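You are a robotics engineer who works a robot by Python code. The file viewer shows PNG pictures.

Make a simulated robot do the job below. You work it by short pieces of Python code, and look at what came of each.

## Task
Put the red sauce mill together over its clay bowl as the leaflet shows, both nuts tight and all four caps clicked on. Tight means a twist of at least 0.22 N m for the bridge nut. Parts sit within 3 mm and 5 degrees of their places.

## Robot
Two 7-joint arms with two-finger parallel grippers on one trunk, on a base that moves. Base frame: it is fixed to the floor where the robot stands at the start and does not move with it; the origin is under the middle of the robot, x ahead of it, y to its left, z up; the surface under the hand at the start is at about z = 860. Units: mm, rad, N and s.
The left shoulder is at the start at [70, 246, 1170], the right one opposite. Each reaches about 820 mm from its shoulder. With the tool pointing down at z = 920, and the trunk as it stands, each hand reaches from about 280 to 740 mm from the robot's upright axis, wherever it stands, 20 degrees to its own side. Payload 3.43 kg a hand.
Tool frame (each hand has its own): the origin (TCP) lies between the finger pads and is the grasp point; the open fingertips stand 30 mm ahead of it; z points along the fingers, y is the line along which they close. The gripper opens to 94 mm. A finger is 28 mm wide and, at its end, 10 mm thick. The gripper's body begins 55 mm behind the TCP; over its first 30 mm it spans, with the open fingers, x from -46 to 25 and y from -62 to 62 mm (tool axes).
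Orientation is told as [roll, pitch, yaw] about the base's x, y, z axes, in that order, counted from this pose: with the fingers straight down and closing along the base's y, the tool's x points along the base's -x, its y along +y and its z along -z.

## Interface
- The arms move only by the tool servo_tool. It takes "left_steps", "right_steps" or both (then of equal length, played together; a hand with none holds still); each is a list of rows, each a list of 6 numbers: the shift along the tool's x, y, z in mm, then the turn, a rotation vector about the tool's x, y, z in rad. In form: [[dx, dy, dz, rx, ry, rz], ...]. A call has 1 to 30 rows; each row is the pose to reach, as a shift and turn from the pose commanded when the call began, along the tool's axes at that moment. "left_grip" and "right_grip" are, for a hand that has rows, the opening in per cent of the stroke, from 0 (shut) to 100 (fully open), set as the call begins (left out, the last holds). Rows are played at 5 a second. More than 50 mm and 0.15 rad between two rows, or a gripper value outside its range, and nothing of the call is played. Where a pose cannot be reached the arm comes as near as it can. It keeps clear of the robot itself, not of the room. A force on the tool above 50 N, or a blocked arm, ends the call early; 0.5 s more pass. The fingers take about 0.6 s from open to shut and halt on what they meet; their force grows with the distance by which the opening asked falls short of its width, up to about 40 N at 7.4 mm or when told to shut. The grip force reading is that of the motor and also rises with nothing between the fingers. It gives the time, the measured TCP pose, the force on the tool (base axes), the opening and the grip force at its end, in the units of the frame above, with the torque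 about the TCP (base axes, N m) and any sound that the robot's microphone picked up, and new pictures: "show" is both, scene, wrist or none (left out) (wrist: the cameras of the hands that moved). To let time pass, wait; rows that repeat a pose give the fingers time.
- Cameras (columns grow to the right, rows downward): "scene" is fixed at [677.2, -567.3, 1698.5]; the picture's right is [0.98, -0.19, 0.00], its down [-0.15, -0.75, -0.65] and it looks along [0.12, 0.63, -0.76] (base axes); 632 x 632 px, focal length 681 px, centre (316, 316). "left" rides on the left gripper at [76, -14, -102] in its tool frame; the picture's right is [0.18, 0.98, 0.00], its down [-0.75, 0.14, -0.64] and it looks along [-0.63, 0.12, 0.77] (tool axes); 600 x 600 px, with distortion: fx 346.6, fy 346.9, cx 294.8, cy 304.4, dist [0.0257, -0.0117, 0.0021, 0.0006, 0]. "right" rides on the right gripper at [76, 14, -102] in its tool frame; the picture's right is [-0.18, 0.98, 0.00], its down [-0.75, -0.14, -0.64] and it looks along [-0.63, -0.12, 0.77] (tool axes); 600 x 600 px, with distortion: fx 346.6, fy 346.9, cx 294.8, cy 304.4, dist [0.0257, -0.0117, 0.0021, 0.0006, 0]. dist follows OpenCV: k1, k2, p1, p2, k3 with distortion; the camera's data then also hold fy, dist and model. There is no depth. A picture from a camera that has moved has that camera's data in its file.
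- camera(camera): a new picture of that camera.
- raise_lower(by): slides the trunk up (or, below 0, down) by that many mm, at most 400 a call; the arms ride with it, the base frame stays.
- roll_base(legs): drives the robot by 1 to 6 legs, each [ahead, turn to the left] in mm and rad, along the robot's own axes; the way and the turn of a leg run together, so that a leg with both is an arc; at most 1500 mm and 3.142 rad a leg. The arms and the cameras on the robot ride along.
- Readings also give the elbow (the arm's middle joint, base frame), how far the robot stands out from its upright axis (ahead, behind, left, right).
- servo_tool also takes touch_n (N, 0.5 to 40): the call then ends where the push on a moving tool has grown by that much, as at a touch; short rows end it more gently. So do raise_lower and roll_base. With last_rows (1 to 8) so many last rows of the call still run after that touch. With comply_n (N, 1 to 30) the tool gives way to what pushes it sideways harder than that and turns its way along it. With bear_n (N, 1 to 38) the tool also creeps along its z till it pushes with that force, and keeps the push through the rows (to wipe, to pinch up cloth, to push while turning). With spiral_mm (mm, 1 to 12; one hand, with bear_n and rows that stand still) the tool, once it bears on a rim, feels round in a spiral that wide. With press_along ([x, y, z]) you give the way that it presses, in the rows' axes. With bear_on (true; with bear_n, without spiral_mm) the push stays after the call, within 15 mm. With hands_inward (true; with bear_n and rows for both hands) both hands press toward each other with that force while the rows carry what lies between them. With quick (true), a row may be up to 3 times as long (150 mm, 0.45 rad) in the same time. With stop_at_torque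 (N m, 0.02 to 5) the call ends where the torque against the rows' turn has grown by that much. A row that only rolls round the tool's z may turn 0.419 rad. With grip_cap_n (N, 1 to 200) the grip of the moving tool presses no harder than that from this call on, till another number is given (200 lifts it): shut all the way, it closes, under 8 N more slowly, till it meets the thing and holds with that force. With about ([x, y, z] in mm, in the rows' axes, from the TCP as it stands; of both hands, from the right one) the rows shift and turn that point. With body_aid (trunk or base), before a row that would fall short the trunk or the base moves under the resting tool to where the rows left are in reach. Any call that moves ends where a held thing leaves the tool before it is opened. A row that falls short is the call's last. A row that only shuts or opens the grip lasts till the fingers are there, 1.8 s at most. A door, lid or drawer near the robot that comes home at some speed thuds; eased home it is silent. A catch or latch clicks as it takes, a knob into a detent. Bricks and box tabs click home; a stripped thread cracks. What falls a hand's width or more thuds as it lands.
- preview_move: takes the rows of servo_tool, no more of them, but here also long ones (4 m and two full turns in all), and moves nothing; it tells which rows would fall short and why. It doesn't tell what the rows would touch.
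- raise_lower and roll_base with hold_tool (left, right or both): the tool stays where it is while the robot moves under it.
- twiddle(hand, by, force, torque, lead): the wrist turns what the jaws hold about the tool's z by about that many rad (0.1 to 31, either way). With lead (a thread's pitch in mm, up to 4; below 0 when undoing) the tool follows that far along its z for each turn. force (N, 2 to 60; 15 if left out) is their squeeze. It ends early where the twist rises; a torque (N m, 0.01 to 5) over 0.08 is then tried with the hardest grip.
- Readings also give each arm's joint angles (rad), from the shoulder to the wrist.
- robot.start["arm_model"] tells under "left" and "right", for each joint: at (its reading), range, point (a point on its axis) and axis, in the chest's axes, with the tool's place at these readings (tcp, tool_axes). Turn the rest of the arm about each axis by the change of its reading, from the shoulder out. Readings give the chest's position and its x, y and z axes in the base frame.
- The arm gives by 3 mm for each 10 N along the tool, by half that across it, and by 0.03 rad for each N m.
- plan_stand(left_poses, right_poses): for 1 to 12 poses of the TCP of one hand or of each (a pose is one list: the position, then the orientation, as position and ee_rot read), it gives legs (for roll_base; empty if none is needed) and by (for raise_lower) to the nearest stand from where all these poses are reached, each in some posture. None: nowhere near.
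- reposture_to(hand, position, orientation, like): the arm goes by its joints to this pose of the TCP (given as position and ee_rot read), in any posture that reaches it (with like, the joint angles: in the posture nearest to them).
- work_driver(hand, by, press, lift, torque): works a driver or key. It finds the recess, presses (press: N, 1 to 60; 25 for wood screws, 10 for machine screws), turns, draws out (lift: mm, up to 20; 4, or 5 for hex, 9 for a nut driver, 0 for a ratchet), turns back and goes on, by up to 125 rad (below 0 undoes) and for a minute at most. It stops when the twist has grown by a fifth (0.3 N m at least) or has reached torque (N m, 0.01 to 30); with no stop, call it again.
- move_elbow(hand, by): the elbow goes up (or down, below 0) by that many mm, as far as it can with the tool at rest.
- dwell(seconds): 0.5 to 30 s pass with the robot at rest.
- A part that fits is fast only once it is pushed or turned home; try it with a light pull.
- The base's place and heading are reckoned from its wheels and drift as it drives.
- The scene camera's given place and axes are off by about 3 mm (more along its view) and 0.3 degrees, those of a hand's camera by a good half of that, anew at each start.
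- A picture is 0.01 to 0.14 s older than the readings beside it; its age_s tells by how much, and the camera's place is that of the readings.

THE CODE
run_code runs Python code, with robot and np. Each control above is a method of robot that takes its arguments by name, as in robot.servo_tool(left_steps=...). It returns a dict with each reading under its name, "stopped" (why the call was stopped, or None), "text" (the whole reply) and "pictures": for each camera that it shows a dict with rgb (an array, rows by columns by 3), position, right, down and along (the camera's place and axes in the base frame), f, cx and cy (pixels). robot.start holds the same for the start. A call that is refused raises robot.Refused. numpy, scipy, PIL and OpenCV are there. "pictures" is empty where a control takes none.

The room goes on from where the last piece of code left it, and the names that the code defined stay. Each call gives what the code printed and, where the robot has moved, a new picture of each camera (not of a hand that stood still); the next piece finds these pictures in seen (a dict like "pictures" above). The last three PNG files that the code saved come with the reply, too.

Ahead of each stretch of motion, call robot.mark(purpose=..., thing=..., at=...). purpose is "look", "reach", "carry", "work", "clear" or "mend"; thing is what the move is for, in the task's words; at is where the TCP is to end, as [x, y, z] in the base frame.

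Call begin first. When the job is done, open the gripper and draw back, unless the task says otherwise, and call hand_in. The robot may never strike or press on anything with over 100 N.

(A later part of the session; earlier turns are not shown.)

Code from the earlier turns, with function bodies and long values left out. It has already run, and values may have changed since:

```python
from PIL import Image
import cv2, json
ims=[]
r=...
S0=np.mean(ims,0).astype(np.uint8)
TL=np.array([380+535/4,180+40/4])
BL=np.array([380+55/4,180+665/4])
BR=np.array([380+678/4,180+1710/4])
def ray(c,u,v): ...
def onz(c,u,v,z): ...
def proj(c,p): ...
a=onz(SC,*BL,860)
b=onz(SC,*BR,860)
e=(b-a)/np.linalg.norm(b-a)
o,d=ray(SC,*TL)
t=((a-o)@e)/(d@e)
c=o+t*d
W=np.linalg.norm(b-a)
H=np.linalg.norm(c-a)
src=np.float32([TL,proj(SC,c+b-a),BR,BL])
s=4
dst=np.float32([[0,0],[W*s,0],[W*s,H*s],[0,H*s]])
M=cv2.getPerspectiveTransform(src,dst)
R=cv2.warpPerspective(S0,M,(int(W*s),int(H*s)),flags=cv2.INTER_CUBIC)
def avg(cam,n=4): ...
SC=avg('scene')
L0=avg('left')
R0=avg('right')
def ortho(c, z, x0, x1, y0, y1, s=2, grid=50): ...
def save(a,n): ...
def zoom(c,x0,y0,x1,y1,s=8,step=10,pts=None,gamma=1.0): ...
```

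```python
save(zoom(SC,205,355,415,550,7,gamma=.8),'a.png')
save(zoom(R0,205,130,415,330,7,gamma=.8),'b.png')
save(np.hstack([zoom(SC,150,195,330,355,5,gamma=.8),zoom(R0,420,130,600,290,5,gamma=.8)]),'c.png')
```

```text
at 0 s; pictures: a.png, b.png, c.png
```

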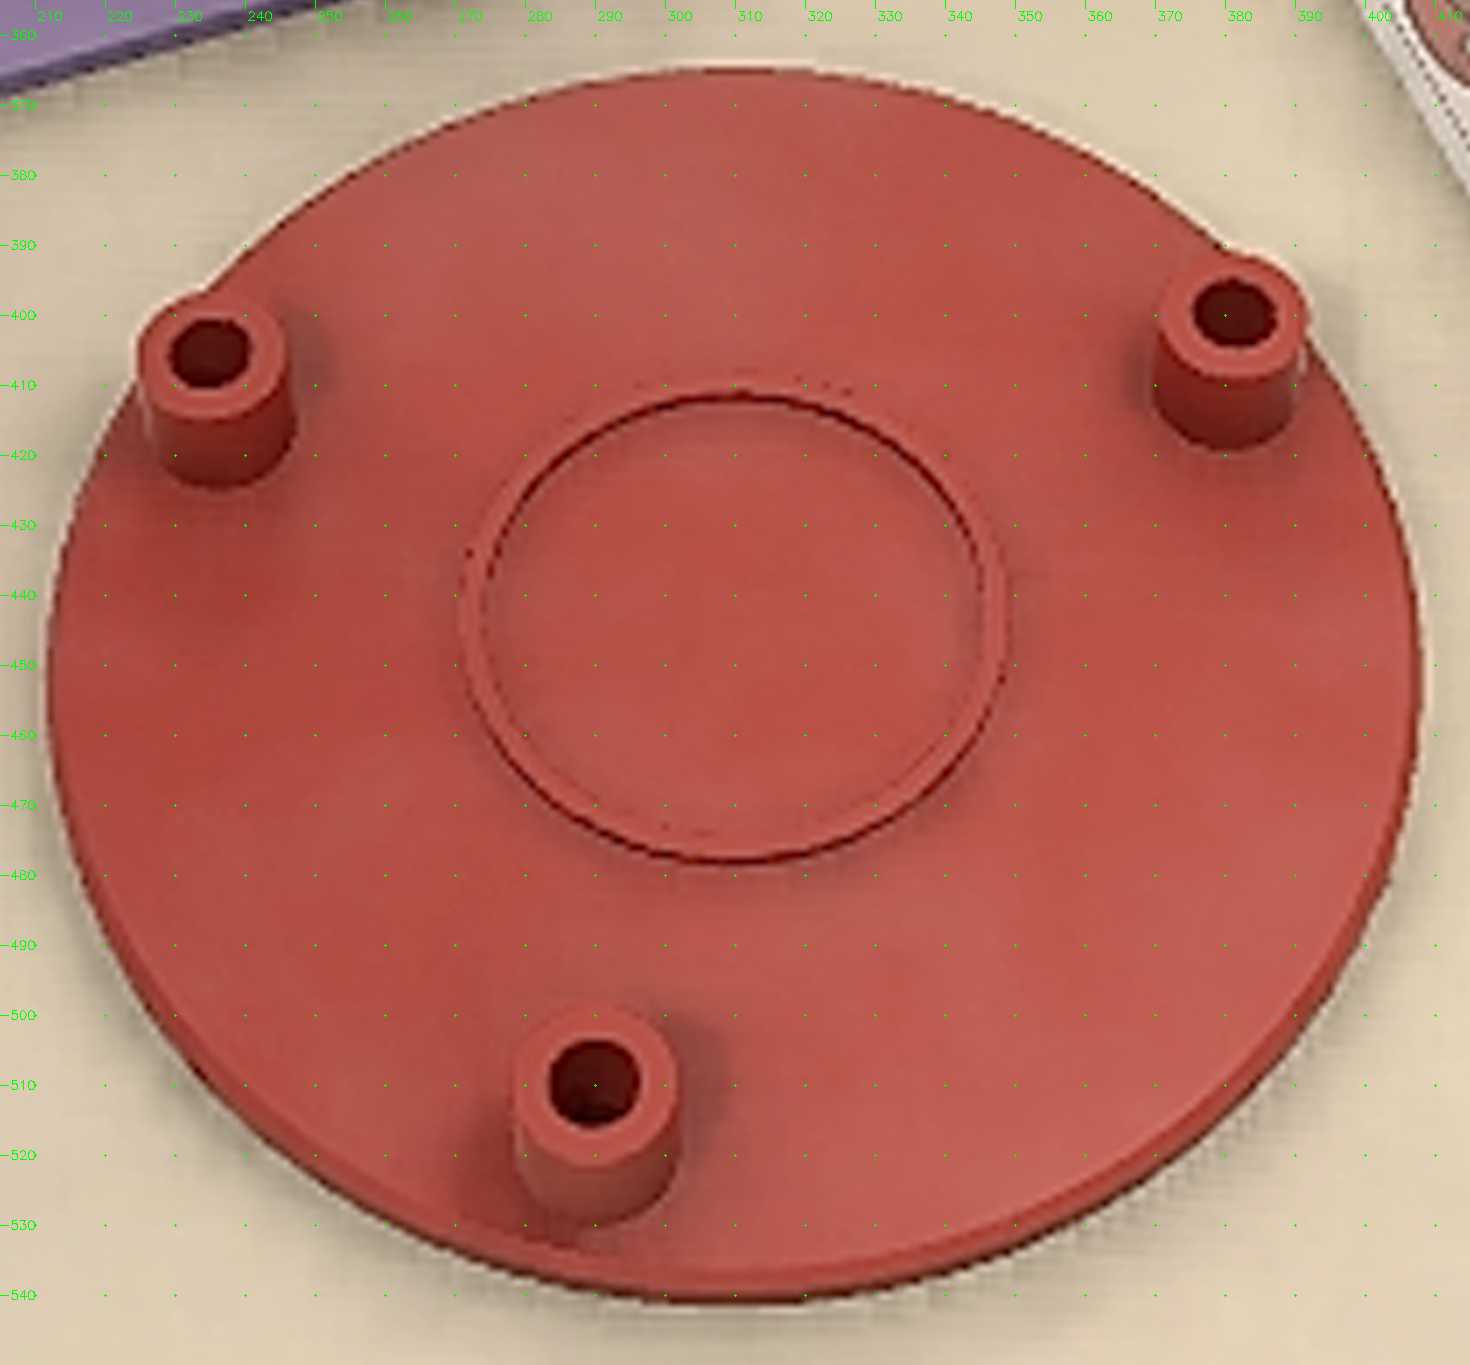

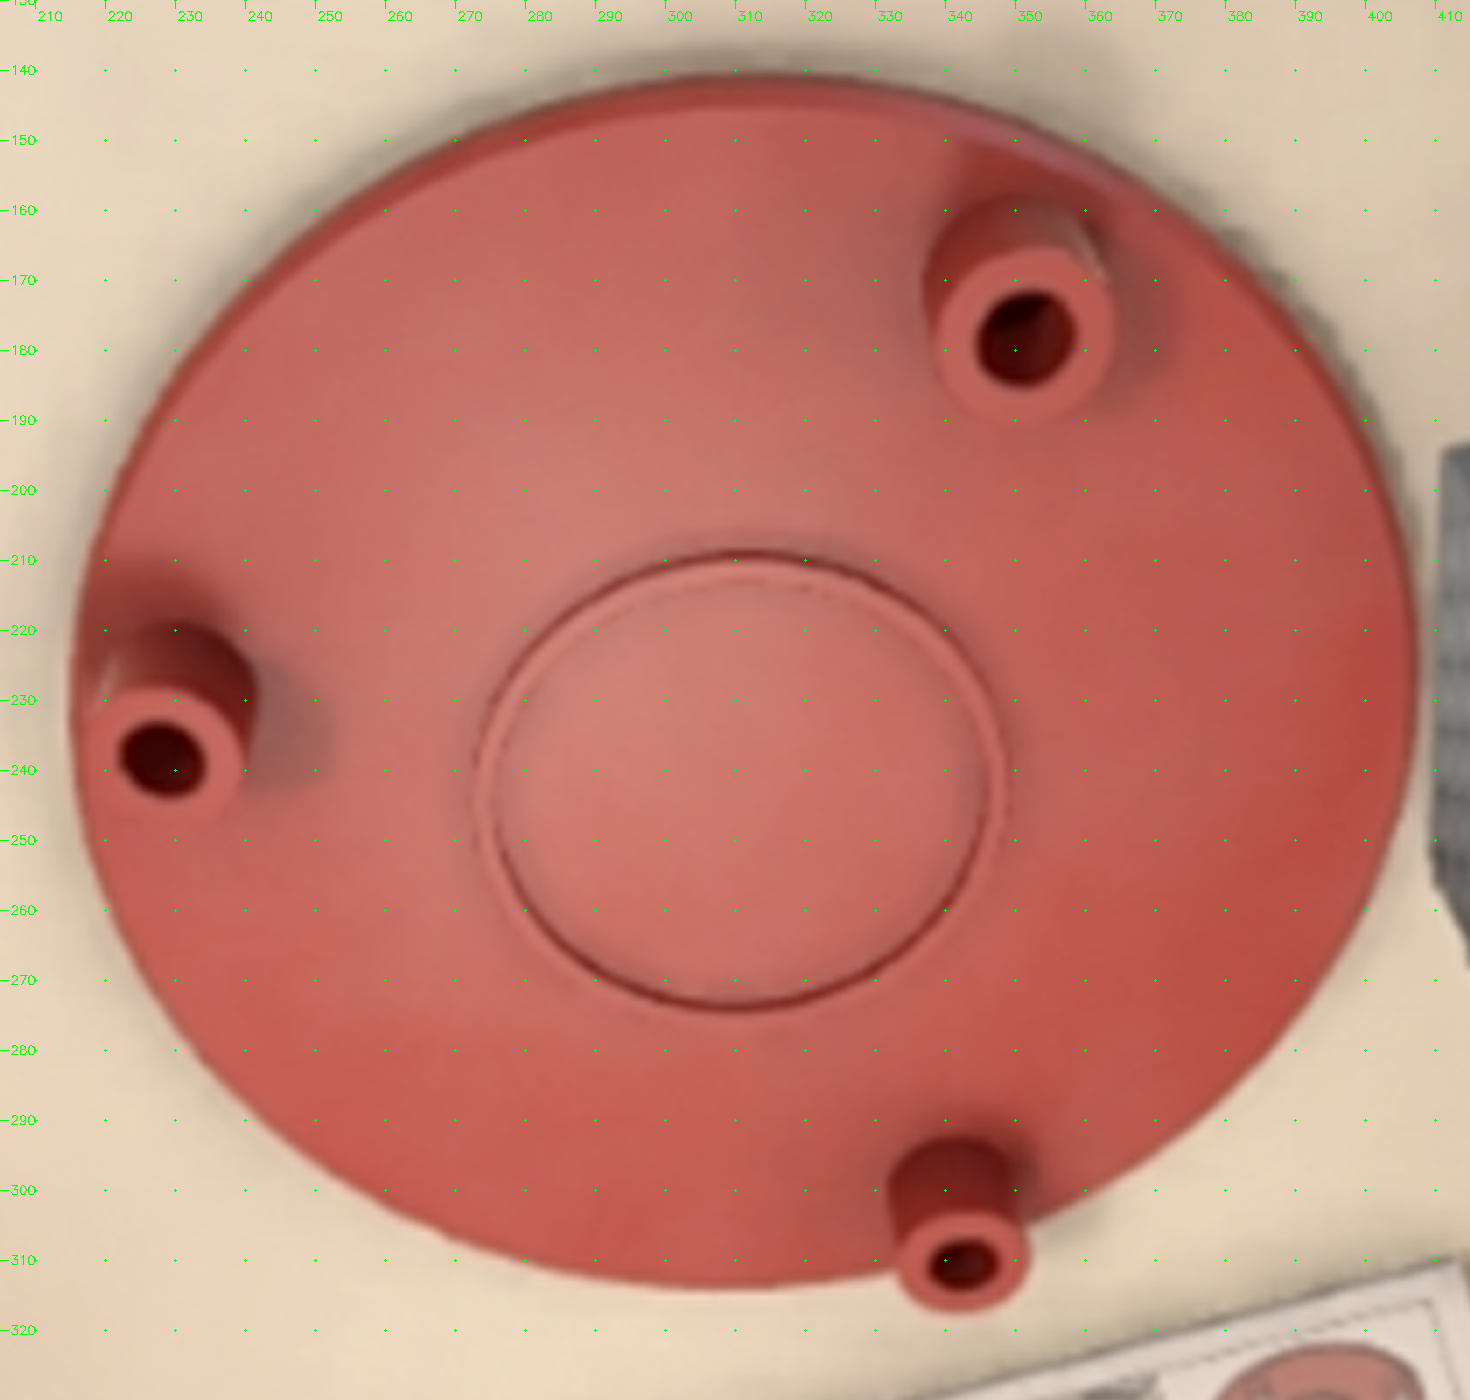

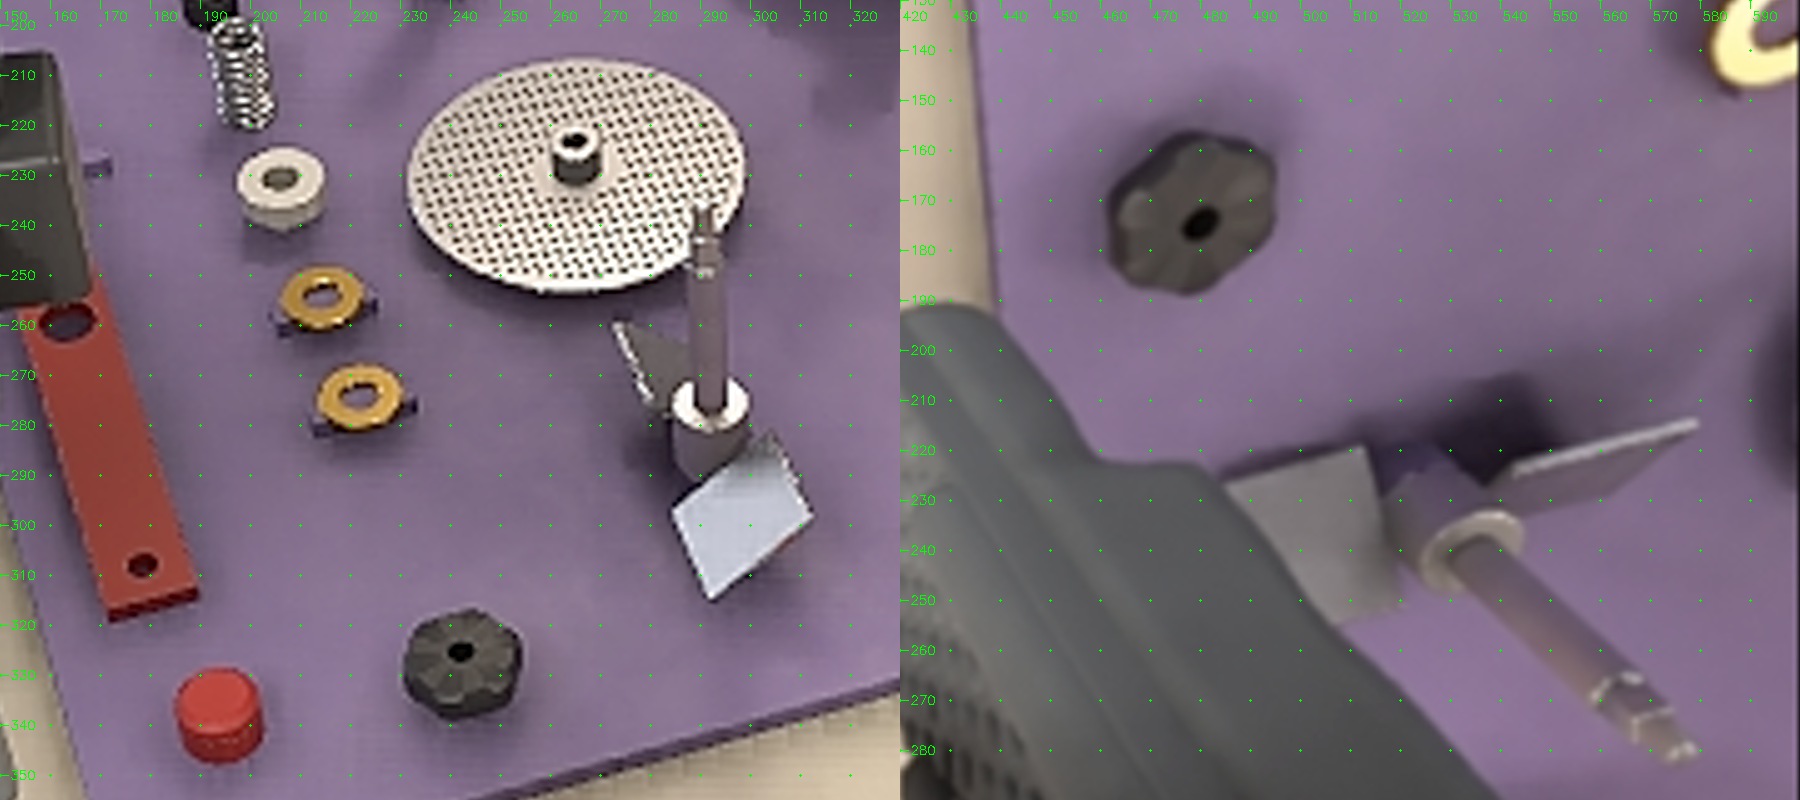

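```python
np.set_printoptions(precision=2,suppress=True,linewidth=160)
def tri(obs):
    A=np.zeros((3,3));b=np.zeros(3)
    for c,u,v in obs:
        o,d=ray(c,u,v);M=np.eye(3)-np.outer(d,d);A+=M;b+=M@o
    p=np.linalg.solve(A,b)
    return p,[np.round(proj(c,p)-[u,v],1) for c,u,v in obs]
OB={
'sockA':[(SC,234.9,405.4),(R0,351.5,178.4)],
'sockB':[(SC,381.3,399.7),(R0,342.6,310.6)],
'sockC':[(SC,289.9,509.7),(R0,228.1,238.5)],
'nut1':[(SC,242.1,325.3),(R0,480.1,174.6)],
'rotortop':[(SC,290.4,236.5),(R0,576.3,280.3)],
'rotorhub':[(SC,292.1,275.6),(R0,534.3,240)],
'sievehub':[(SC,264.9,223.3),(L0,222.9,327.1)],
'bush':[(SC,206.1,230.6),(L0,234.9,270.8)],
'washer2':[(SC,214.2,253.9),(L0,195.5,266.9)],
'spring':[(SC,196.8,202),(L0,274.9,280.8)],
'cap1':[(SC,191.3,191.2),(L0,319,273.2)],
'cap2':[(SC,185.3,175.2),(L0,354.9,274.1)],
'bridgec':[(SC,163,259.3),(L0,197.6,210.2)],
'hold1':[(SC,239,179.8),(L0,308.4,324)],
}
for k,o in OB.items(): print(k,*tri(o))
```

```text
sockA [664.34 -45.8  902.57] [array([-0.7,  0.8]), array([0.8, 0.9])]
sockB [864.83 -75.13 901.79] [array([-0.4,  0.9]), array([0.6, 0.6])]
sockC [ 713.15 -209.48  902.24] [array([-0.9,  0.9]), array([0.8, 0.9])]
nut1 [692.19 103.44 891.33] [array([-0.3,  0.7]), array([0.8, 0.6])]
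rotortop [782.71 173.76 996.14] [array([-0. ,  0.5]), array([0.7, 0.3])]
rotorhub [782.96 174.84 909.72] [array([-0.1,  0.6]), array([0.8, 0.4])]
sievehub [758.34 318.2  897.2 ] [array([-0.7,  1. ]), array([0.5, 1.3])]
bush [656.22 327.68 890.  ] [array([-0.7,  0.8]), array([0.5, 1.3])]
washer2 [664.22 274.01 883.79] [array([-0.8,  0.9]), array([0.5, 1.4])]
spring [647.51 382.01 910.58] [array([-0.6,  0.7]), array([0.4, 1.1])]
cap1 [639.38 440.71 888.86] [array([-0.5,  0.6]), array([0.3, 1. ])]
cap2 [631.81 489.37 889.  ] [array([-0.4,  0.7]), array([0.4, 1. ])]
bridgec [578.87 276.49 885.56] [array([-0.7,  0.6]), array([0.5, 1.3])]
hold1 [728.46 444.99 897.13] [array([-0.6,  1.1]), array([0.6, 1.4])]
at 0 s; pictures: none, as the robot has not moved
```

```python
def zat(c,u,v,xy):
    o,d=ray(c,u,v); t=((np.array(xy)-o[:2])@d[:2])/(d[:2]@d[:2]); return o+t*d
print('post1 top',zat(SC,231.6,113.8,(728.5,445)),'shoulder',zat(SC,232.7,122.3,(728.5,445)),'holder foot',zat(SC,240,189.5,(728.5,445)))
for z in (935,945,955):
    L=[onz(SC,*p,z) for p in [(284.3,123.7),(389.7,129.7),(314.6,176.3)]]
    print(z,np.array(L)[:,:2].ravel(),[round(np.linalg.norm(L[i]-L[j]),1) for i,j in[(0,1),(1,2),(0,2)]])
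from scipy.optimize import least_squares
def circ_on(c,pts,z):
    Q=np.array([onz(c,u,v,z)[:2] for u,v in pts])
    f=lambda p:np.linalg.norm(Q-p[:2],axis=1)-p[2]
    s=least_squares(f,np.r_[Q.mean(0),50]); return s.x,np.abs(s.fun).max()
hop=[(284.5,141),(335,111.5),(385.7,142),(338,172.3),(300,163.5),(375,161),(300,120),(370,120.5)]
bowl=[(360.5,228),(403,200.3),(453.3,235),(410,264),(375,254),(440,257.5),(375,207),(435,208)]
for z in (935,945,955): print(z,circ_on(SC,hop,z),circ_on(SC,bowl,z))
print('hop inner',[ (z,circ_on(SC,[(309,163),(320,154.5),(335,152.5),(350,155.5),(356,159)],z)) for z in (870,880,890)])
print('hop foot',[ (z,circ_on(SC,[(315,184.5),(325,188),(337,189.7),(350,187.5),(361,182),(303,172)],z)) for z in (866,)])
print('bowl floor',[ (z,circ_on(SC,[(381,252),(390,244.5),(403,242.3),(417,246.5),(426,256)],z)) for z in (870,875)])
print('cap3',onz(SC,405.5,198.2,889))
for z in (100,200,300,400): print(z,[onz(SC,u,v,z)[:2] for u,v in [(0,508),(17,507),(75,570),(90,631)]])
save(np.hstack([zoom(SC,0,420,220,632,4,20,gamma=.6),zoom(R0,0,150,220,362,4,20,gamma=.6)]),'a.png')
save(zoom(L0,0,0,600,200,3,20,gamma=.7),'b.png')
```

```text
post1 top [ 729.32  444.96 1039.39] shoulder [ 729.62  444.94 1022.7 ] holder foot [729.65 444.94 876.74]
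935 [ 833.46  552.63 1027.65  494.71  860.26  384.01] [np.float64(202.6), np.float64(200.7), np.float64(170.7)]
945 [ 831.42  537.97 1023.06  480.8   857.86  371.55] [np.float64(200.0), np.float64(198.1), np.float64(168.5)]
955 [ 829.37  523.3  1018.47  466.89  855.46  359.09] [np.float64(197.3), np.float64(195.4), np.float64(166.3)]
935 (array([918.11, 480.86,  94.8 ]), np.float64(0.6509838956836802)) (array([981.88, 215.99,  76.64]), np.float64(1.0973749161112778))
945 (array([914.96, 467.13,  93.56]), np.float64(0.6424575842286799)) (array([977.89, 205.73,  75.63]), np.float64(1.083001963901708))
955 (array([911.8 , 453.4 ,  92.31]), np.float64(0.6339312726500168)) (array([973.9 , 195.47,  74.63]), np.float64(1.0686290108023258))
hop inner [(870, (array([918.03, 479.61,  53.4 ]), np.float64(0.649836210950582))), (880, (array([915.13, 466.97,  52.76]), np.float64(0.6419926842081765))), (890, (array([912.22, 454.33,  52.11]), np.float64(0.6341491575816036)))]
hop foot [(866, (array([921.78, 486.7 ,  64.38]), np.float64(0.8976689013300216)))]
bowl floor [(870, (array([982.23, 216.51,  40.35]), np.float64(0.25334103501373306))), (875, (array([980.39, 211.78,  40.11]), np.float64(0.2518121209513495)))]
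cap3 [1021.81  347.62  889.  ]
100 [array([ 46.54, 295.01]), array([ 87.71, 289.65]), array([234.19, 102.39]), array([271.1 , -41.46])]
200 [array([ 85.99, 241.06]), array([124.59, 236.04]), array([261.91,  60.5 ]), array([296.5 , -74.36])]
300 [array([125.44, 187.12]), array([161.47, 182.43]), array([289.62,  18.6 ]), array([ 321.91, -107.25])]
400 [array([164.9 , 133.17]), array([198.35, 128.82]), array([317.34, -23.29]), array([ 347.31, -140.15])]
at 0 s; pictures: a.png, b.png
```

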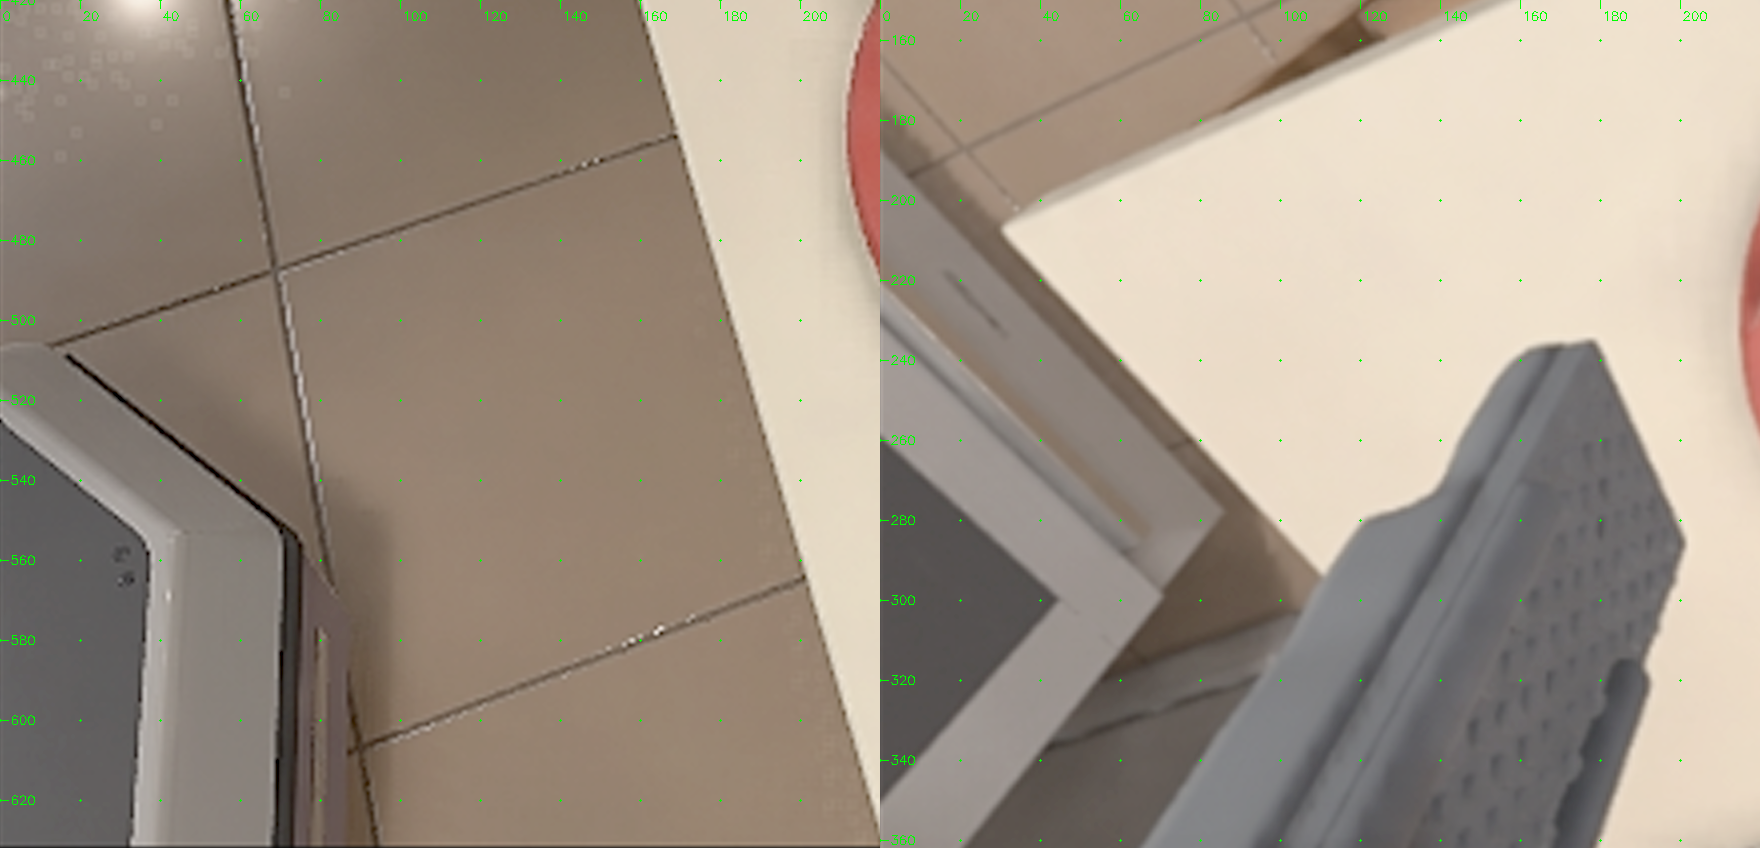

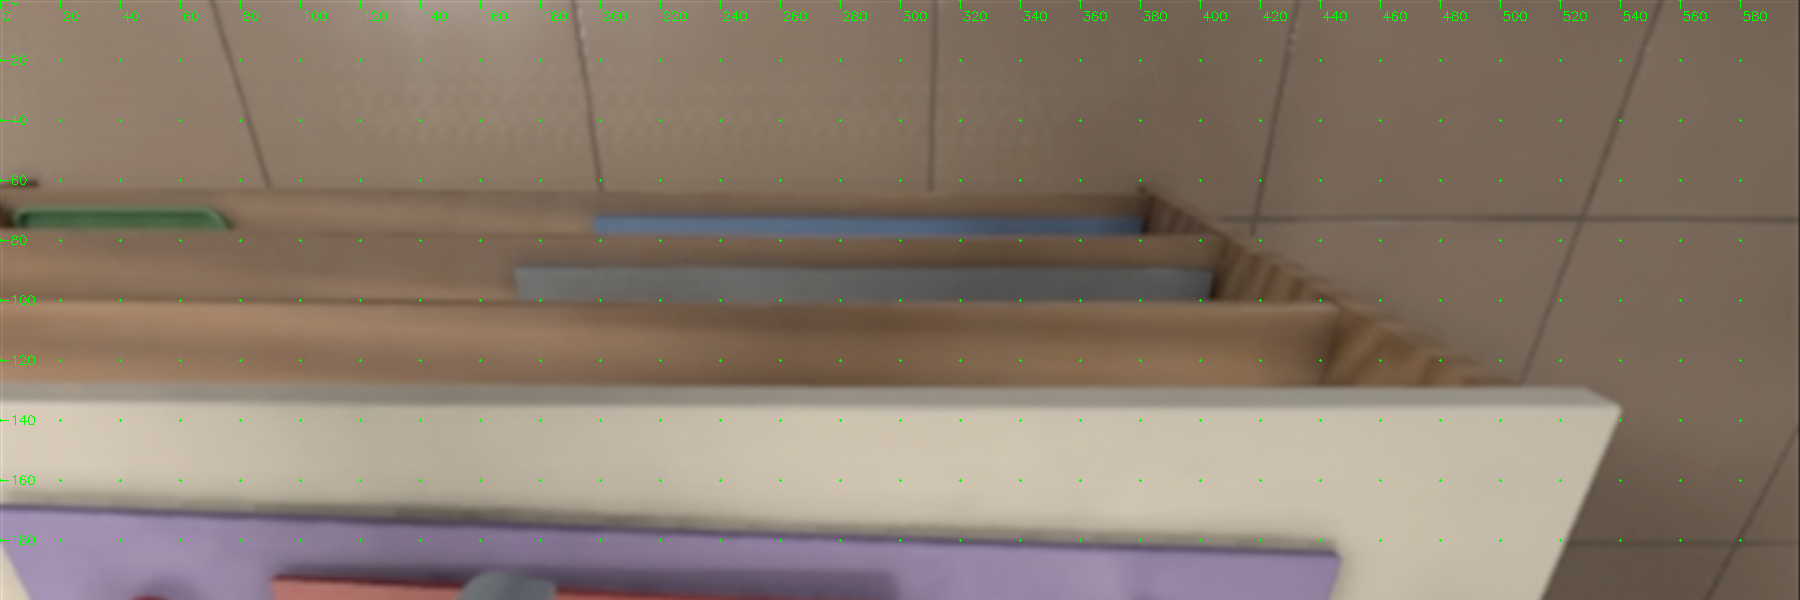

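```python
th=0.187
U=np.array([np.cos(th),np.sin(th)]);V=np.array([-np.sin(th),np.cos(th)])
uv=lambda p:np.array([p[:2]@U,p[:2]@V])
for p,z in [((380,62),0),((10,61),0),((200,64),60),((540,135),860),((0,133.5),860),((443,101),720)]: print(p,z,uv(onz(L0,*p,z)))
print(uv(onz(R0,31,207,860)),uv(onz(SC,220,631,860)),uv(onz(SC,160,420,860)), 'back',uv(onz(SC,356,90,860)))
for z in (50,100,150,200,250,300): print(z,[onz(SC,u,v,z)[:2] for u,v in [(5,506),(25,508),(75,555),(73,631),(87,575),(86,631)]])
from scipy.spatial.transform import Rotation as Rot
AM=robot.start['arm_model']
def fk(h,q,full=False):
    m=AM[h]; R=np.eye(3); t=np.zeros(3); pts=[];axs=[]
    for i in range(7):
        p=R@np.array(m['point'][i])+t; a=R@np.array(m['axis'][i]); a/=np.linalg.norm(a)
        pts.append(p);axs.append(a)
        Ri=Rot.from_rotvec(a*(q[i]-m['at'][i])).as_matrix()
        R=Ri@R; t=Ri@(t-p)+p
    T=R@np.array(m['tcp'])+t; A=R@np.array(m['tool_axes']).T
    return (T,A,np.array(pts),np.array(axs)) if full else (T,A)
T,A,pts,axs=fk('left',robot.start['left_joint angles'],True); print(T,A,pts,sep='\n')
print(np.linalg.norm(np.diff(pts,axis=0),axis=1))
print(robot.plan_stand(left_poses=[[1022,348,900,0,0,0],[664,-46,1100,0,0,0],[713,-209,1100,0,0,0],[865,-75,1100,0,0,0],[712,555,1000,0,0,0]]))
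```

```text
(380, 62) 0 [553.67 538.08]
(10, 61) 0 [ 548.95 -576.03]
(200, 64) 60 [551.49   7.18]
(540, 135) 860 [543.23 552.71]
(0, 133.5) 860 [540.05 -45.19]
(443, 101) 720 [533.59 488.64]
[ 541.8  -577.56] [ 541.83 -428.52] [ 543.38 -123.96] back [1150.7   555.63]
50 [array([ 38.84, 325.16]), array([ 89.6 , 309.73]), array([219.15, 160.75]), array([220.38, -17.6 ]), array([248.97, 105.6 ]), array([249.45, -23.27])]
100 [array([ 58.2 , 298.09]), array([107.43, 283.13]), array([233.04, 138.67]), array([234.23, -34.27]), array([261.96,  85.19]), array([262.42, -39.77])]
150 [array([ 77.56, 271.02]), array([125.25, 256.53]), array([246.93, 116.58]), array([248.09, -50.94]), array([274.95,  64.78]), array([275.4 , -56.27])]
200 [array([ 96.93, 243.95]), array([143.07, 229.93]), array([260.83,  94.5 ]), array([261.94, -67.61]), array([287.94,  44.37]), array([288.37, -72.77])]
250 [array([116.29, 216.88]), array([160.89, 203.33]), array([274.72,  72.42]), array([275.8 , -84.29]), array([300.93,  23.96]), array([301.34, -89.27])]
300 [array([135.65, 189.81]), array([178.71, 176.73]), array([288.61,  50.34]), array([ 289.65, -100.96]), array([313.91,   3.55]), array([ 314.32, -105.77])]
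[453.28 372.53   5.7 ]
[[-1.  0. -0.]
 [ 0.  1. -0.]
 [ 0. -0. -1.]]
[[ 69.8  177.     0.1 ]
 [ 69.8  246.2    0.1 ]
 [ 87.12 242.09  85.1 ]
 [154.36 243.9  278.58]
 [257.14 285.43 270.92]
 [453.29 372.54 195.7 ]
 [453.26 372.61 140.7 ]]
[ 69.2   86.84 204.84 111.12 227.42  55.  ]
{'stopped': None, 'text': 'legs: [[0.0, 0.588], [270.4, 0.0], [0.0, -1.635]]\nby: 0.0', 'legs': [[0.0, 0.588], [270.4, 0.0], [0.0, -1.635]], 'by': 0.0, 'pictures': {}}
at 0 s; pictures: scene
```

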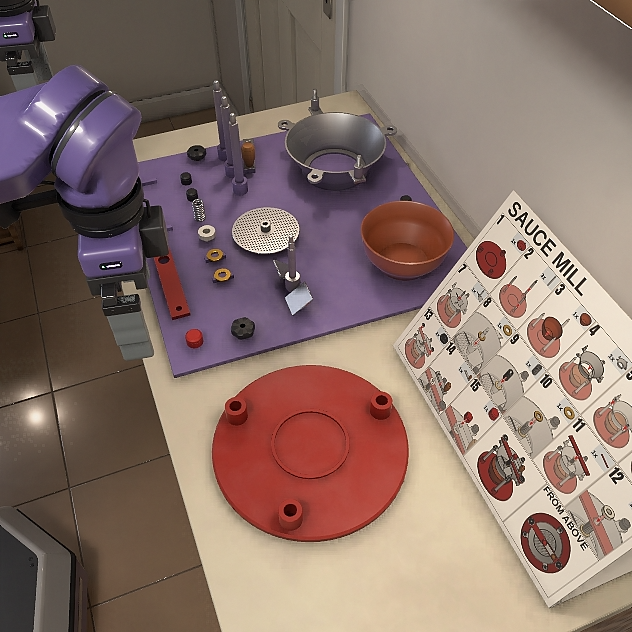

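```python
RD=np.diag([-1.,1,-1])
def Rz(a): return Rot.from_euler('z',a).as_matrix()
def ori(yaw=0,tilt=0,az=None):
    # degrees; tilt: fingers lean toward azimuth az (default: yaw, i.e. away from the camera side)
    az=yaw if az is None else az
    a=np.radians(az); ax=np.array([np.sin(a),-np.cos(a),0])
    return Rot.from_rotvec(ax*np.radians(tilt)).as_matrix()@Rz(np.radians(yaw))@RD
def rpy(R): return Rot.from_matrix(R@RD.T).as_euler('xyz')
def fromrpy(e): return Rot.from_euler('xyz',e).as_matrix()@RD
print(ori(0,30)[:,2])
KP={'post1':((729,445,1000),ori(8)),'post3':((713,545,1000),ori(8)),'post3up':((713,545,1150),ori(8)),
'B':((865,-75,1005),ori(8)),'Bup':((865,-75,1150),ori(8)),'C':((713,-209,1005),ori(8)),
'bowl':((912,245,945),ori(65,10,-25)),'hop':((825,467,935),ori(98,24,8)),'hopup':((825,467,1140),ori(98,24,8)),
'cap3':((1005,343,900),ori(15,35)),'cap2':((632,489,902),ori(8)),'rotor':((783,174,980),ori(8)),
'bridge':((579,276,905),ori(98)),'redcap':((612,100,902),ori(8)),'nut2':((650,560,905),ori(8)),'crank':((750,545,910),ori(98)),
'stud':((790,-215,1130),ori(0)),'top':((758,-107,1190),ori(8))}
def stand(u,v,hd):
    xy=u*U+v*V; return xy,np.radians(hd)
for hd in (0,-10,-20,-30):
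    best=None
    for v in range(-250,150,10):
        xy,h=stand(235,v,hd); S=np.r_[xy,1170]+Rz(h)@[70,246,0]
        D={k:np.linalg.norm(np.array(p)-190*R[:,2]-S) for k,(p,R) in KP.items()}
        if best is None or max(D.values())<best[0]: best=(max(D.values()),v,xy,S,D)
    print(hd,best[1],best[2],best[3],{k:int(d) for k,d in best[4].items()})
qq=np.array(robot.start['left_joint angles'])
for q4 in (0.035,0.2,0.4,0.6,0.8,2.2,2.51):
    qq[3]=q4; _,_,pts,_=fk('left',qq,True); print(q4,np.linalg.norm(pts[5]-pts[1]))
```

```text
[ 0.5   0.   -0.87]
0 -150 [ 258.79 -103.7 ] [ 328.79  142.3  1170.  ] {'post1': 502, 'post3': 556, 'post3up': 581, 'B': 579, 'Bup': 603, 'C': 521, 'bowl': 566, 'hop': 527, 'hopup': 543, 'cap3': 607, 'cap2': 467, 'rotor': 455, 'bridge': 293, 'redcap': 296, 'nut2': 532, 'crank': 586, 'stud': 602, 'top': 538}
-10 -140 [256.93 -93.87] [ 368.58  136.24 1170.  ] {'post1': 475, 'post3': 534, 'post3up': 560, 'B': 540, 'Bup': 565, 'C': 488, 'bowl': 529, 'hop': 500, 'hopup': 517, 'cap3': 571, 'cap2': 447, 'rotor': 416, 'bridge': 263, 'redcap': 258, 'nut2': 514, 'crank': 563, 'stud': 568, 'top': 504}
-20 -120 [253.21 -74.22] [ 403.13  133.   1170.  ] {'post1': 451, 'post3': 515, 'post3up': 542, 'B': 507, 'Bup': 534, 'C': 462, 'bowl': 496, 'hop': 476, 'hopup': 494, 'cap3': 541, 'cap2': 430, 'rotor': 382, 'bridge': 238, 'redcap': 225, 'nut2': 498, 'crank': 543, 'stud': 541, 'top': 477}
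-30 -90 [247.64 -44.74] [ 431.26  133.3  1170.  ] {'post1': 431, 'post3': 499, 'post3up': 527, 'B': 481, 'Bup': 510, 'C': 444, 'bowl': 469, 'hop': 456, 'hopup': 474, 'cap3': 515, 'cap2': 415, 'rotor': 354, 'bridge': 218, 'redcap': 199, 'nut2': 485, 'crank': 525, 'stud': 522, 'top': 456}
0.035 624.9856300825405
0.2 626.8664504480349
0.4 623.4595379282121
0.6 613.8557923489777
0.8 598.1527346692426
2.2 338.3472600700292
2.51 253.8609385424909
at 0 s; pictures: none, as the robot has not moved
```

```python
from scipy.spatial.transform import Slerp
ST=robot.start
CMD={h:[np.array(ST[h+'_position'],float),fromrpy(ST[h+'_ee_rot'])] for h in('left','right')}
def meas(h,r=None):
    r=r or ST; return np.array(r[h+'_position'],float),fromrpy(r[h+'_ee_rot'])
def relrow(P0,p,R):
    return list(map(float,np.r_[P0[1].T@(np.array(p,float)-P0[0]),Rot.from_matrix(P0[1].T@R).as_rotvec()]))
def path(P0,wps,v=44,w=0.135,blend=45,n=None,vend=None):
    Ps=[np.array(P0[0],float)]+[np.array(a[0],float) for a in wps]
    Rs=[P0[1]]
    for a in wps: Rs.append(a[1] if a[1] is not None else Rs[-1])
    N=len(Ps)-1; sl=Slerp(np.arange(N+1),Rot.from_matrix(np.array(Rs)))
    L=[max(np.linalg.norm(Ps[i+1]-Ps[i]),1e-6) for i in range(N)]
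    def lin(s):
        i=min(int(s),N-1); return Ps[i]+(Ps[i+1]-Ps[i])*(s-i)
    ss=np.linspace(0,N,200*N+1); pp=np.array([lin(s) for s in ss])
    for i in range(1,N):
        b=wps[i-1][2] if len(wps[i-1])>2 else blend
        a_=min(b/L[i-1],.5); b_=min(b/L[i],.5)
        if b<=0: continue
        m=(ss>i-a_)&(ss<i+b_); t=np.where(ss[m]<i,.5*(ss[m]-(i-a_))/a_,.5+.5*(ss[m]-i)/b_)[:,None]
        pp[m]=(1-t)**2*lin(i-a_)+2*t*(1-t)*Ps[i]+t**2*lin(i+b_)
    rr=sl(ss)
    dc=np.maximum(np.linalg.norm(np.diff(pp,axis=0),axis=1)/v,(rr[:-1].inv()*rr[1:]).magnitude()/w)+1e-9
    c=np.r_[0,np.cumsum(dc)]; C=c[-1]
    def prof(n):
        k=np.arange(n); s=np.minimum(1,np.minimum((k+1)/2.2,(n-k)/2.8)); return s
    if n is None:
        n=1
        while prof(n).sum()<C: n+=1
    s=np.cumsum(prof(n)); s=s/s[-1]*C
    out=[]
    for x in s:
        q=float(np.interp(x,c,ss)); out.append((np.array([np.interp(q,ss,pp[:,j]) for j in range(3)]),sl(min(q,N)).as_matrix()))
    return out
def to_robot(p,R,xy,hd,dz=0):
    # world pose -> the pose that is the same to the robot as it stands now
    x,y,h=ST['robot x, y, heading']; M=Rz(h-hd)
    return M@(np.array(p,float)-np.r_[xy,dz])+[x,y,0],M@R
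xy,hd=stand(235,-140,-10)
for k,(p,R) in KP.items():
    p2,R2=to_robot(p,R,xy,hd,40)
    r=robot.preview_move(left_steps=[relrow(CMD['left'],p2+[0,0,max(0,1130-p2[2])],R2),relrow(CMD['left'],p2,R2)])
    print(k,p2,r['text'][:330].replace('\n',' | '))
```

```text
post1 [372.08 608.89 960.  ] every row is in reach
post3 [339.44 704.76 960.  ] every row is in reach
post3up [ 339.44  704.76 1110.  ] every row is in reach
B [593.87 119.29 965.  ] every row is in reach
Bup [ 593.87  119.29 1110.  ] every row is in reach
C [466.66 -38.43 965.  ] left hand would fall short: row 1, 2 (row 1: the arm would meet the robot's body; short by 301.0 mm and 0.227 rad; another posture of the arm reaches the last pose; with body_aid the robot looks for a place from which the rows are in reach)
bowl [586.2  442.64 905.  ] every row is in reach
hop [462.99 646.77 895.  ] every row is in reach
hopup [ 462.99  646.77 1100.  ] every row is in reach
cap3 [661.34 554.92 860.  ] every row is in reach
cap2 [269.05 635.9  862.  ] every row is in reach
rotor [471.03 350.89 940.  ] every row is in reach
bridge [252.75 417.01 865.  ] left hand would fall short: row 1, 2 (row 1: the arm would meet the robot's body; short by 130.0 mm and 1.169 rad; another posture of the arm reaches the last pose; with body_aid the robot looks for a place from which the rows are in reach)
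redcap [314.97 249.1  862.  ] left hand would fall short: row 1, 2 (row 1: the arm would meet the robot's body; short by 142.0 mm and 0.227 rad; another posture of the arm reaches the last pose; with body_aid the robot looks for a place from which the rows are in reach)
nut2 [274.81 708.92 865.  ] every row is in reach
crank [375.91 711.   870.  ] every row is in reach
stud [ 543.56  -31.35 1090.  ] left hand would fall short: row 1, 2 (row 1: the arm would meet the robot's body; short by 19.0 mm and 0.0 rad; no clear posture reaches the last pose from here; it does with the base 100.0 mm ahead and 0.0 to the left; it does with the tool turned by [-0.262, -0.052, 0.0] rad about the base axes; with body_aid the robot looks f
top [ 493.8   69.7 1150. ] every row is in reach
at 0 s; pictures: scene
```

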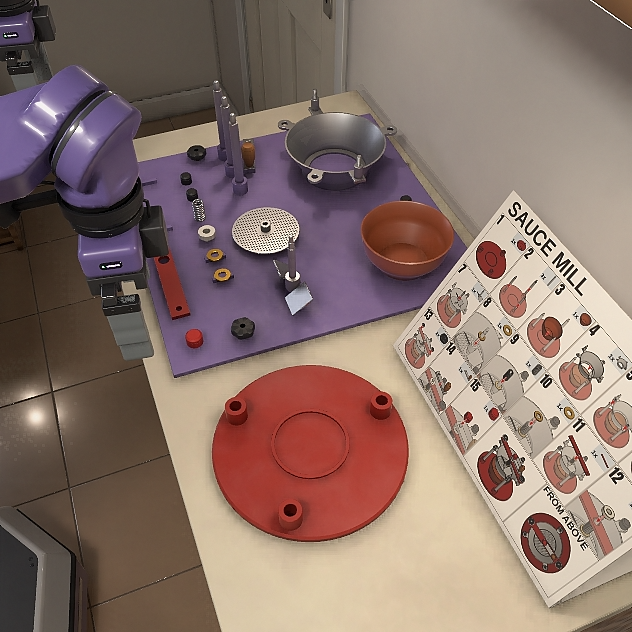

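```python
def pv(h,wps,P0=None,n=400):
    P0=P0 or CMD[h]
    r=robot.preview_move(**{h+'_steps':[relrow(P0,p,R) for p,R in wps]}); return r['text'][:n].replace('\n',' | ')
for hdg,v,dz in ((-10,-140,40),(-5,-150,40),(-10,-140,80)):
  xy,hd=stand(235,v,hdg)
  for k,p,R in [('bridge98',(579,276,905),ori(98)),('bridge-82',(579,276,905),ori(-82)),('redcap',(612,100,902),ori(8)),('redcap-40',(612,100,902),ori(-40)),('nut1',(692,103,905),ori(8))]:
    p2,R2=to_robot(p,R,xy,hd,dz); p1,R1=to_robot((720,200,1050),R,xy,hd,dz)
    print(hdg,dz,k,p2,pv('left',[(p1,R1),(p2+[0,0,60],R2),(p2,R2)],n=260))
```

```text
-10 40 bridge98 [252.75 417.01 865.  ] every row is in reach
-10 40 bridge-82 [252.75 417.01 865.  ] every row is in reach
-10 40 redcap [314.97 249.1  862.  ] every row is in reach
-10 40 redcap-40 [314.97 249.1  862.  ] every row is in reach
-10 40 nut1 [393.32 265.55 865.  ] every row is in reach
-5 40 bridge98 [285.63 402.82 865.  ] every row is in reach
-5 40 bridge-82 [285.63 402.82 865.  ] every row is in reach
-5 40 redcap [332.98 230.13 862.  ] every row is in reach
-5 40 redcap-40 [332.98 230.13 862.  ] every row is in reach
-5 40 nut1 [412.46 239.7  865.  ] every row is in reach
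-10 80 bridge98 [252.75 417.01 825.  ] every row is in reach
-10 80 bridge-82 [252.75 417.01 825.  ] every row is in reach
-10 80 redcap [314.97 249.1  822.  ] every row is in reach
-10 80 redcap-40 [314.97 249.1  822.  ] every row is in reach
-10 80 nut1 [393.32 265.55 825.  ] every row is in reach
at 0 s; pictures: scene
```

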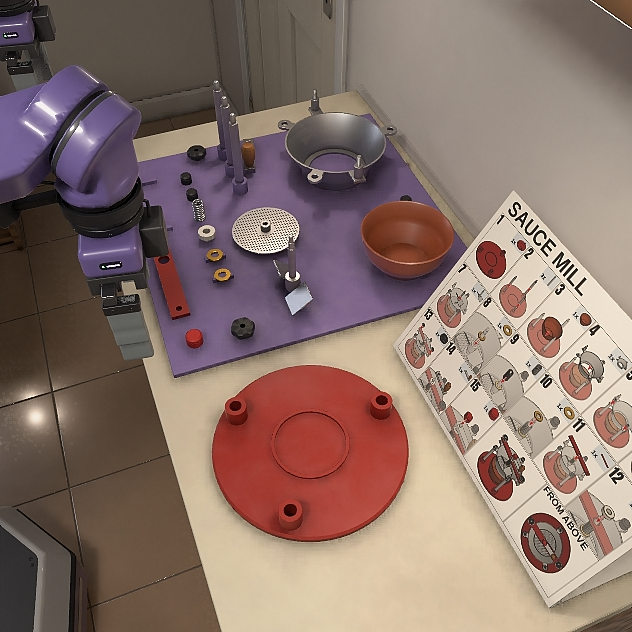

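```python
xy,hd=stand(235,-145,-8)
print(xy)
for k,p,R in [('bridge98',(579,276,905),ori(98)),('redcap',(612,100,902),ori(8)),('washer',(672,222,900),ori(8)),('cap3',(1005,343,900),ori(15,35)),('Bup',(865,-75,1150),ori(8)),('crank',(750,545,910),ori(98)),('crankup',(750,545,1100),ori(98))]:
    p2,R2=to_robot(p,R,xy,hd,0); p1,R1=to_robot((720,200,1050),R,xy,hd,0)
    print(k,p2,pv('left',[(p1,R1),(p2+[0,0,50],R2),(p2,R2)],n=260))
def legs_end(legs):
    x,y,h=ST['robot x, y, heading']
    for d,t in legs:
        c=d*np.sinc(t/2/np.pi); x+=c*np.cos(h+t/2); y+=c*np.sin(h+t/2); h+=t
    return np.array([x,y,h])
s=least_squares(lambda a:(legs_end([(90,a[0]),(a[1],a[2])])-np.r_[xy,hd])*[1,1,100],[-.5,180,.3]); LEGS=[[90,float(s.x[0])],[float(s.x[1]),float(s.x[2])]];print(LEGS,legs_end(LEGS))
```

```text
[257.86 -98.78]
bridge98 [265.63 412.59 905.  ] every row is in reach
redcap [321.95 242.62 902.  ] every row is in reach
washer [365.04 371.57 900.  ] every row is in reach
cap3 [678.78 536.17 900.  ] left hand would fall short: row 1 (row 1: the arm would meet the robot's body; short by 76.0 mm and 0.419 rad; another posture of the arm reaches the last pose; with body_aid the robot looks for a place from which the rows are in reach)
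Bup [ 596.15  103.16 1150.  ] every row is in reach
crank [398.98 702.11 910.  ] every row is in reach
crankup [ 398.98  702.11 1100.  ] every row is in reach
[[90, -0.6112851462417976], [190.94822800157218, 0.47665880608225125]] [257.86 -98.78  -0.14]
at 0 s; pictures: scene
```

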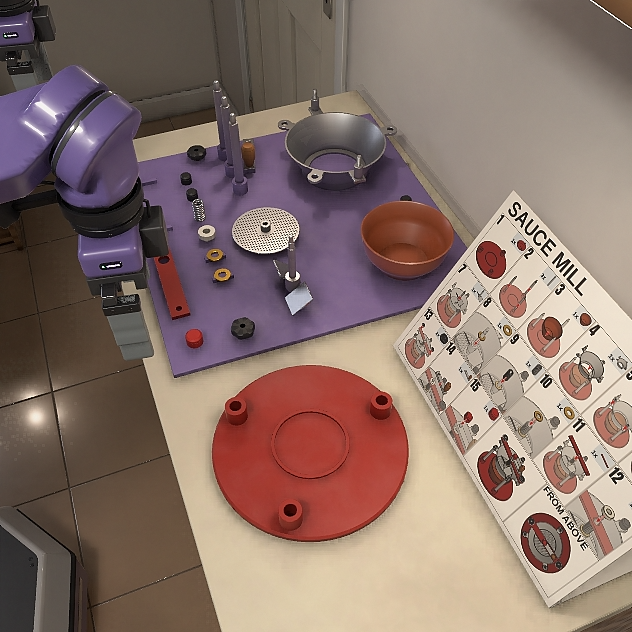

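```python
save(zoom(SC,332,0,632,200,5,20,gamma=.8),'a.png')
for p in [(592,0),(632,27)]:
    o,d=ray(SC,*p)
    for u in (800,900,1000,1100,1165):
        t=(u-o[:2]@U)/(d[:2]@U); q=o+t*d; print(p,u,q,uv(q))
```

```text
(592, 0) 800 [ 866.59 -276.91 1549.09] [ 800.   -433.19]
(592, 0) 900 [ 945.48 -155.95 1486.85] [ 900.   -329.01]
(592, 0) 1000 [1024.36  -34.99 1424.62] [1000.   -224.82]
(592, 0) 1100 [1103.25   85.97 1362.38] [1100.   -120.64]
(592, 0) 1165 [1154.53  164.59 1321.93] [1165.    -52.92]
(632, 27) 800 [ 871.96 -305.29 1549.51] [ 800.   -462.07]
(632, 27) 900 [ 953.08 -196.15 1487.45] [ 900.   -369.92]
(632, 27) 1000 [1034.21  -87.01 1425.39] [1000.   -277.76]
(632, 27) 1100 [1115.33   22.13 1363.33] [1100.   -185.61]
(632, 27) 1165 [1168.06   93.07 1323.  ] [1165.   -125.71]
at 0 s; pictures: a.png
```

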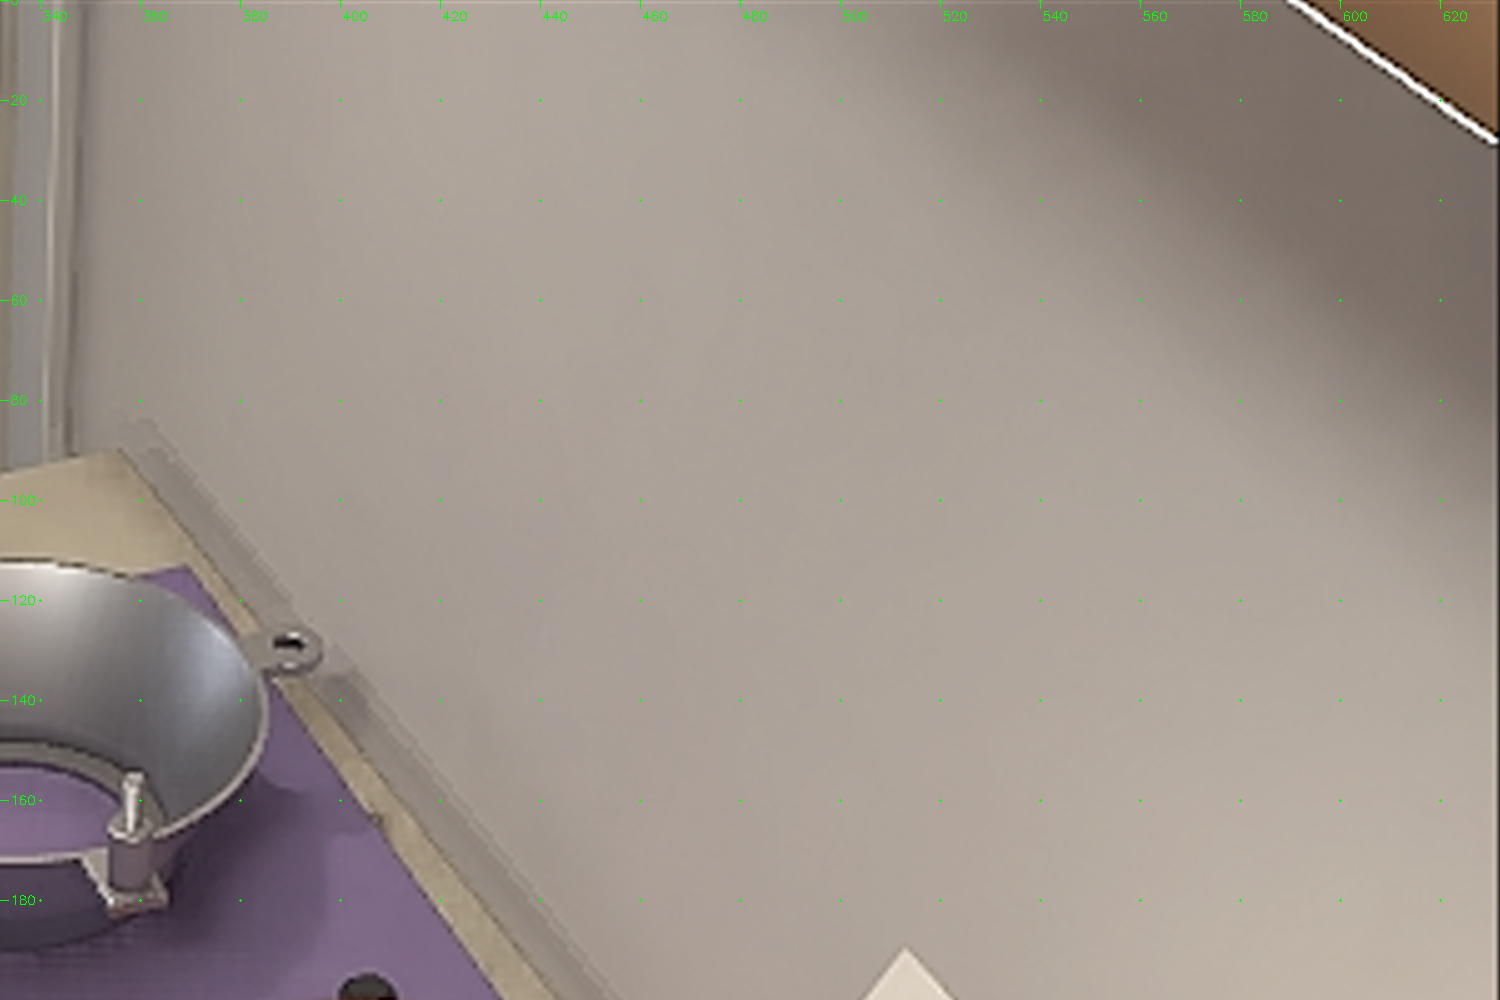

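```python
def brief(r,hs=('left',)):
    print('t',r['t'],'stopped:',r['stopped'])
    for h in hs:
        print(h,np.array(r[h+'_position']),'rpy',np.round(np.degrees(r[h+'_ee_rot']),2),'F',r[h+'_ft_force'],'T',r[h+'_wrist_torque'],'w',r[h+'_width'],'g',r[h+'_grasp_force'],'q',r[h+'_joint angles'],'elb',r[h+'_elbow'])
    known=('t:','left_','right_','trunk','robot x','stands','chest')
    ex=[l for l in r['text'].split('\n') if not l.startswith(known)]
    if ex: print('  >>',' | '.join(ex))
pe=np.r_[xy,0]+Rz(hd)@[456,377,1175]
robot.mark(purpose='reach',thing='posts',at=[float(a) for a in pe])
ST=robot.roll_base(legs=LEGS); print(ST['text'])
CMD={h:list(meas(h)) for h in('left','right')}
SC1=avg('scene');L1=avg('left');R1=avg('right')
save(L1['rgb'],'a.png');save(R1['rgb'],'b.png')
```

```text
t: 3.9
left_position: [762.1, 210.1, 1175.0]
left_ee_rot: [0.001, 0.003, -0.136]
left_ft_force: [0.5, 0.2, 0.3]
left_wrist_torque: [-0.03, -0.01, 0.0]
left_width: 94.1
left_grasp_force: 0.0
left_joint angles: [2.941, -0.047, -0.391, 1.742, 0.548, -1.463, 0.005]
left_elbow: [444.3, 124.1, 1450.3]
right_position: [827.8, -273.4, 1200.6]
right_ee_rot: [0.0, 0.002, -0.14]
right_ft_force: [0.2, -0.3, -0.4]
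right_wrist_torque: [-0.03, 0.01, 0.02]
right_width: 93.9
right_grasp_force: 0.1
right_joint angles: [2.473, -0.073, 0.398, 0.976, 0.393, -1.838, 0.951]
right_elbow: [498.2, -343.2, 1377.6]
trunk travel left (down, up): [-750.0, 90.0]
robot x, y, heading: [259.2, -99.1, -0.137]
stands out: [646.0, 272.0, 436.0, 309.0]
chest position: [260.8, -95.9, 1171.0]
chest axes: [[0.9904, -0.1381, -0.0013], [0.1381, 0.9904, -0.0008], [0.0014, 0.0007, 1.0]]
at 4 s; pictures: scene, right, left, a.png, b.png
```

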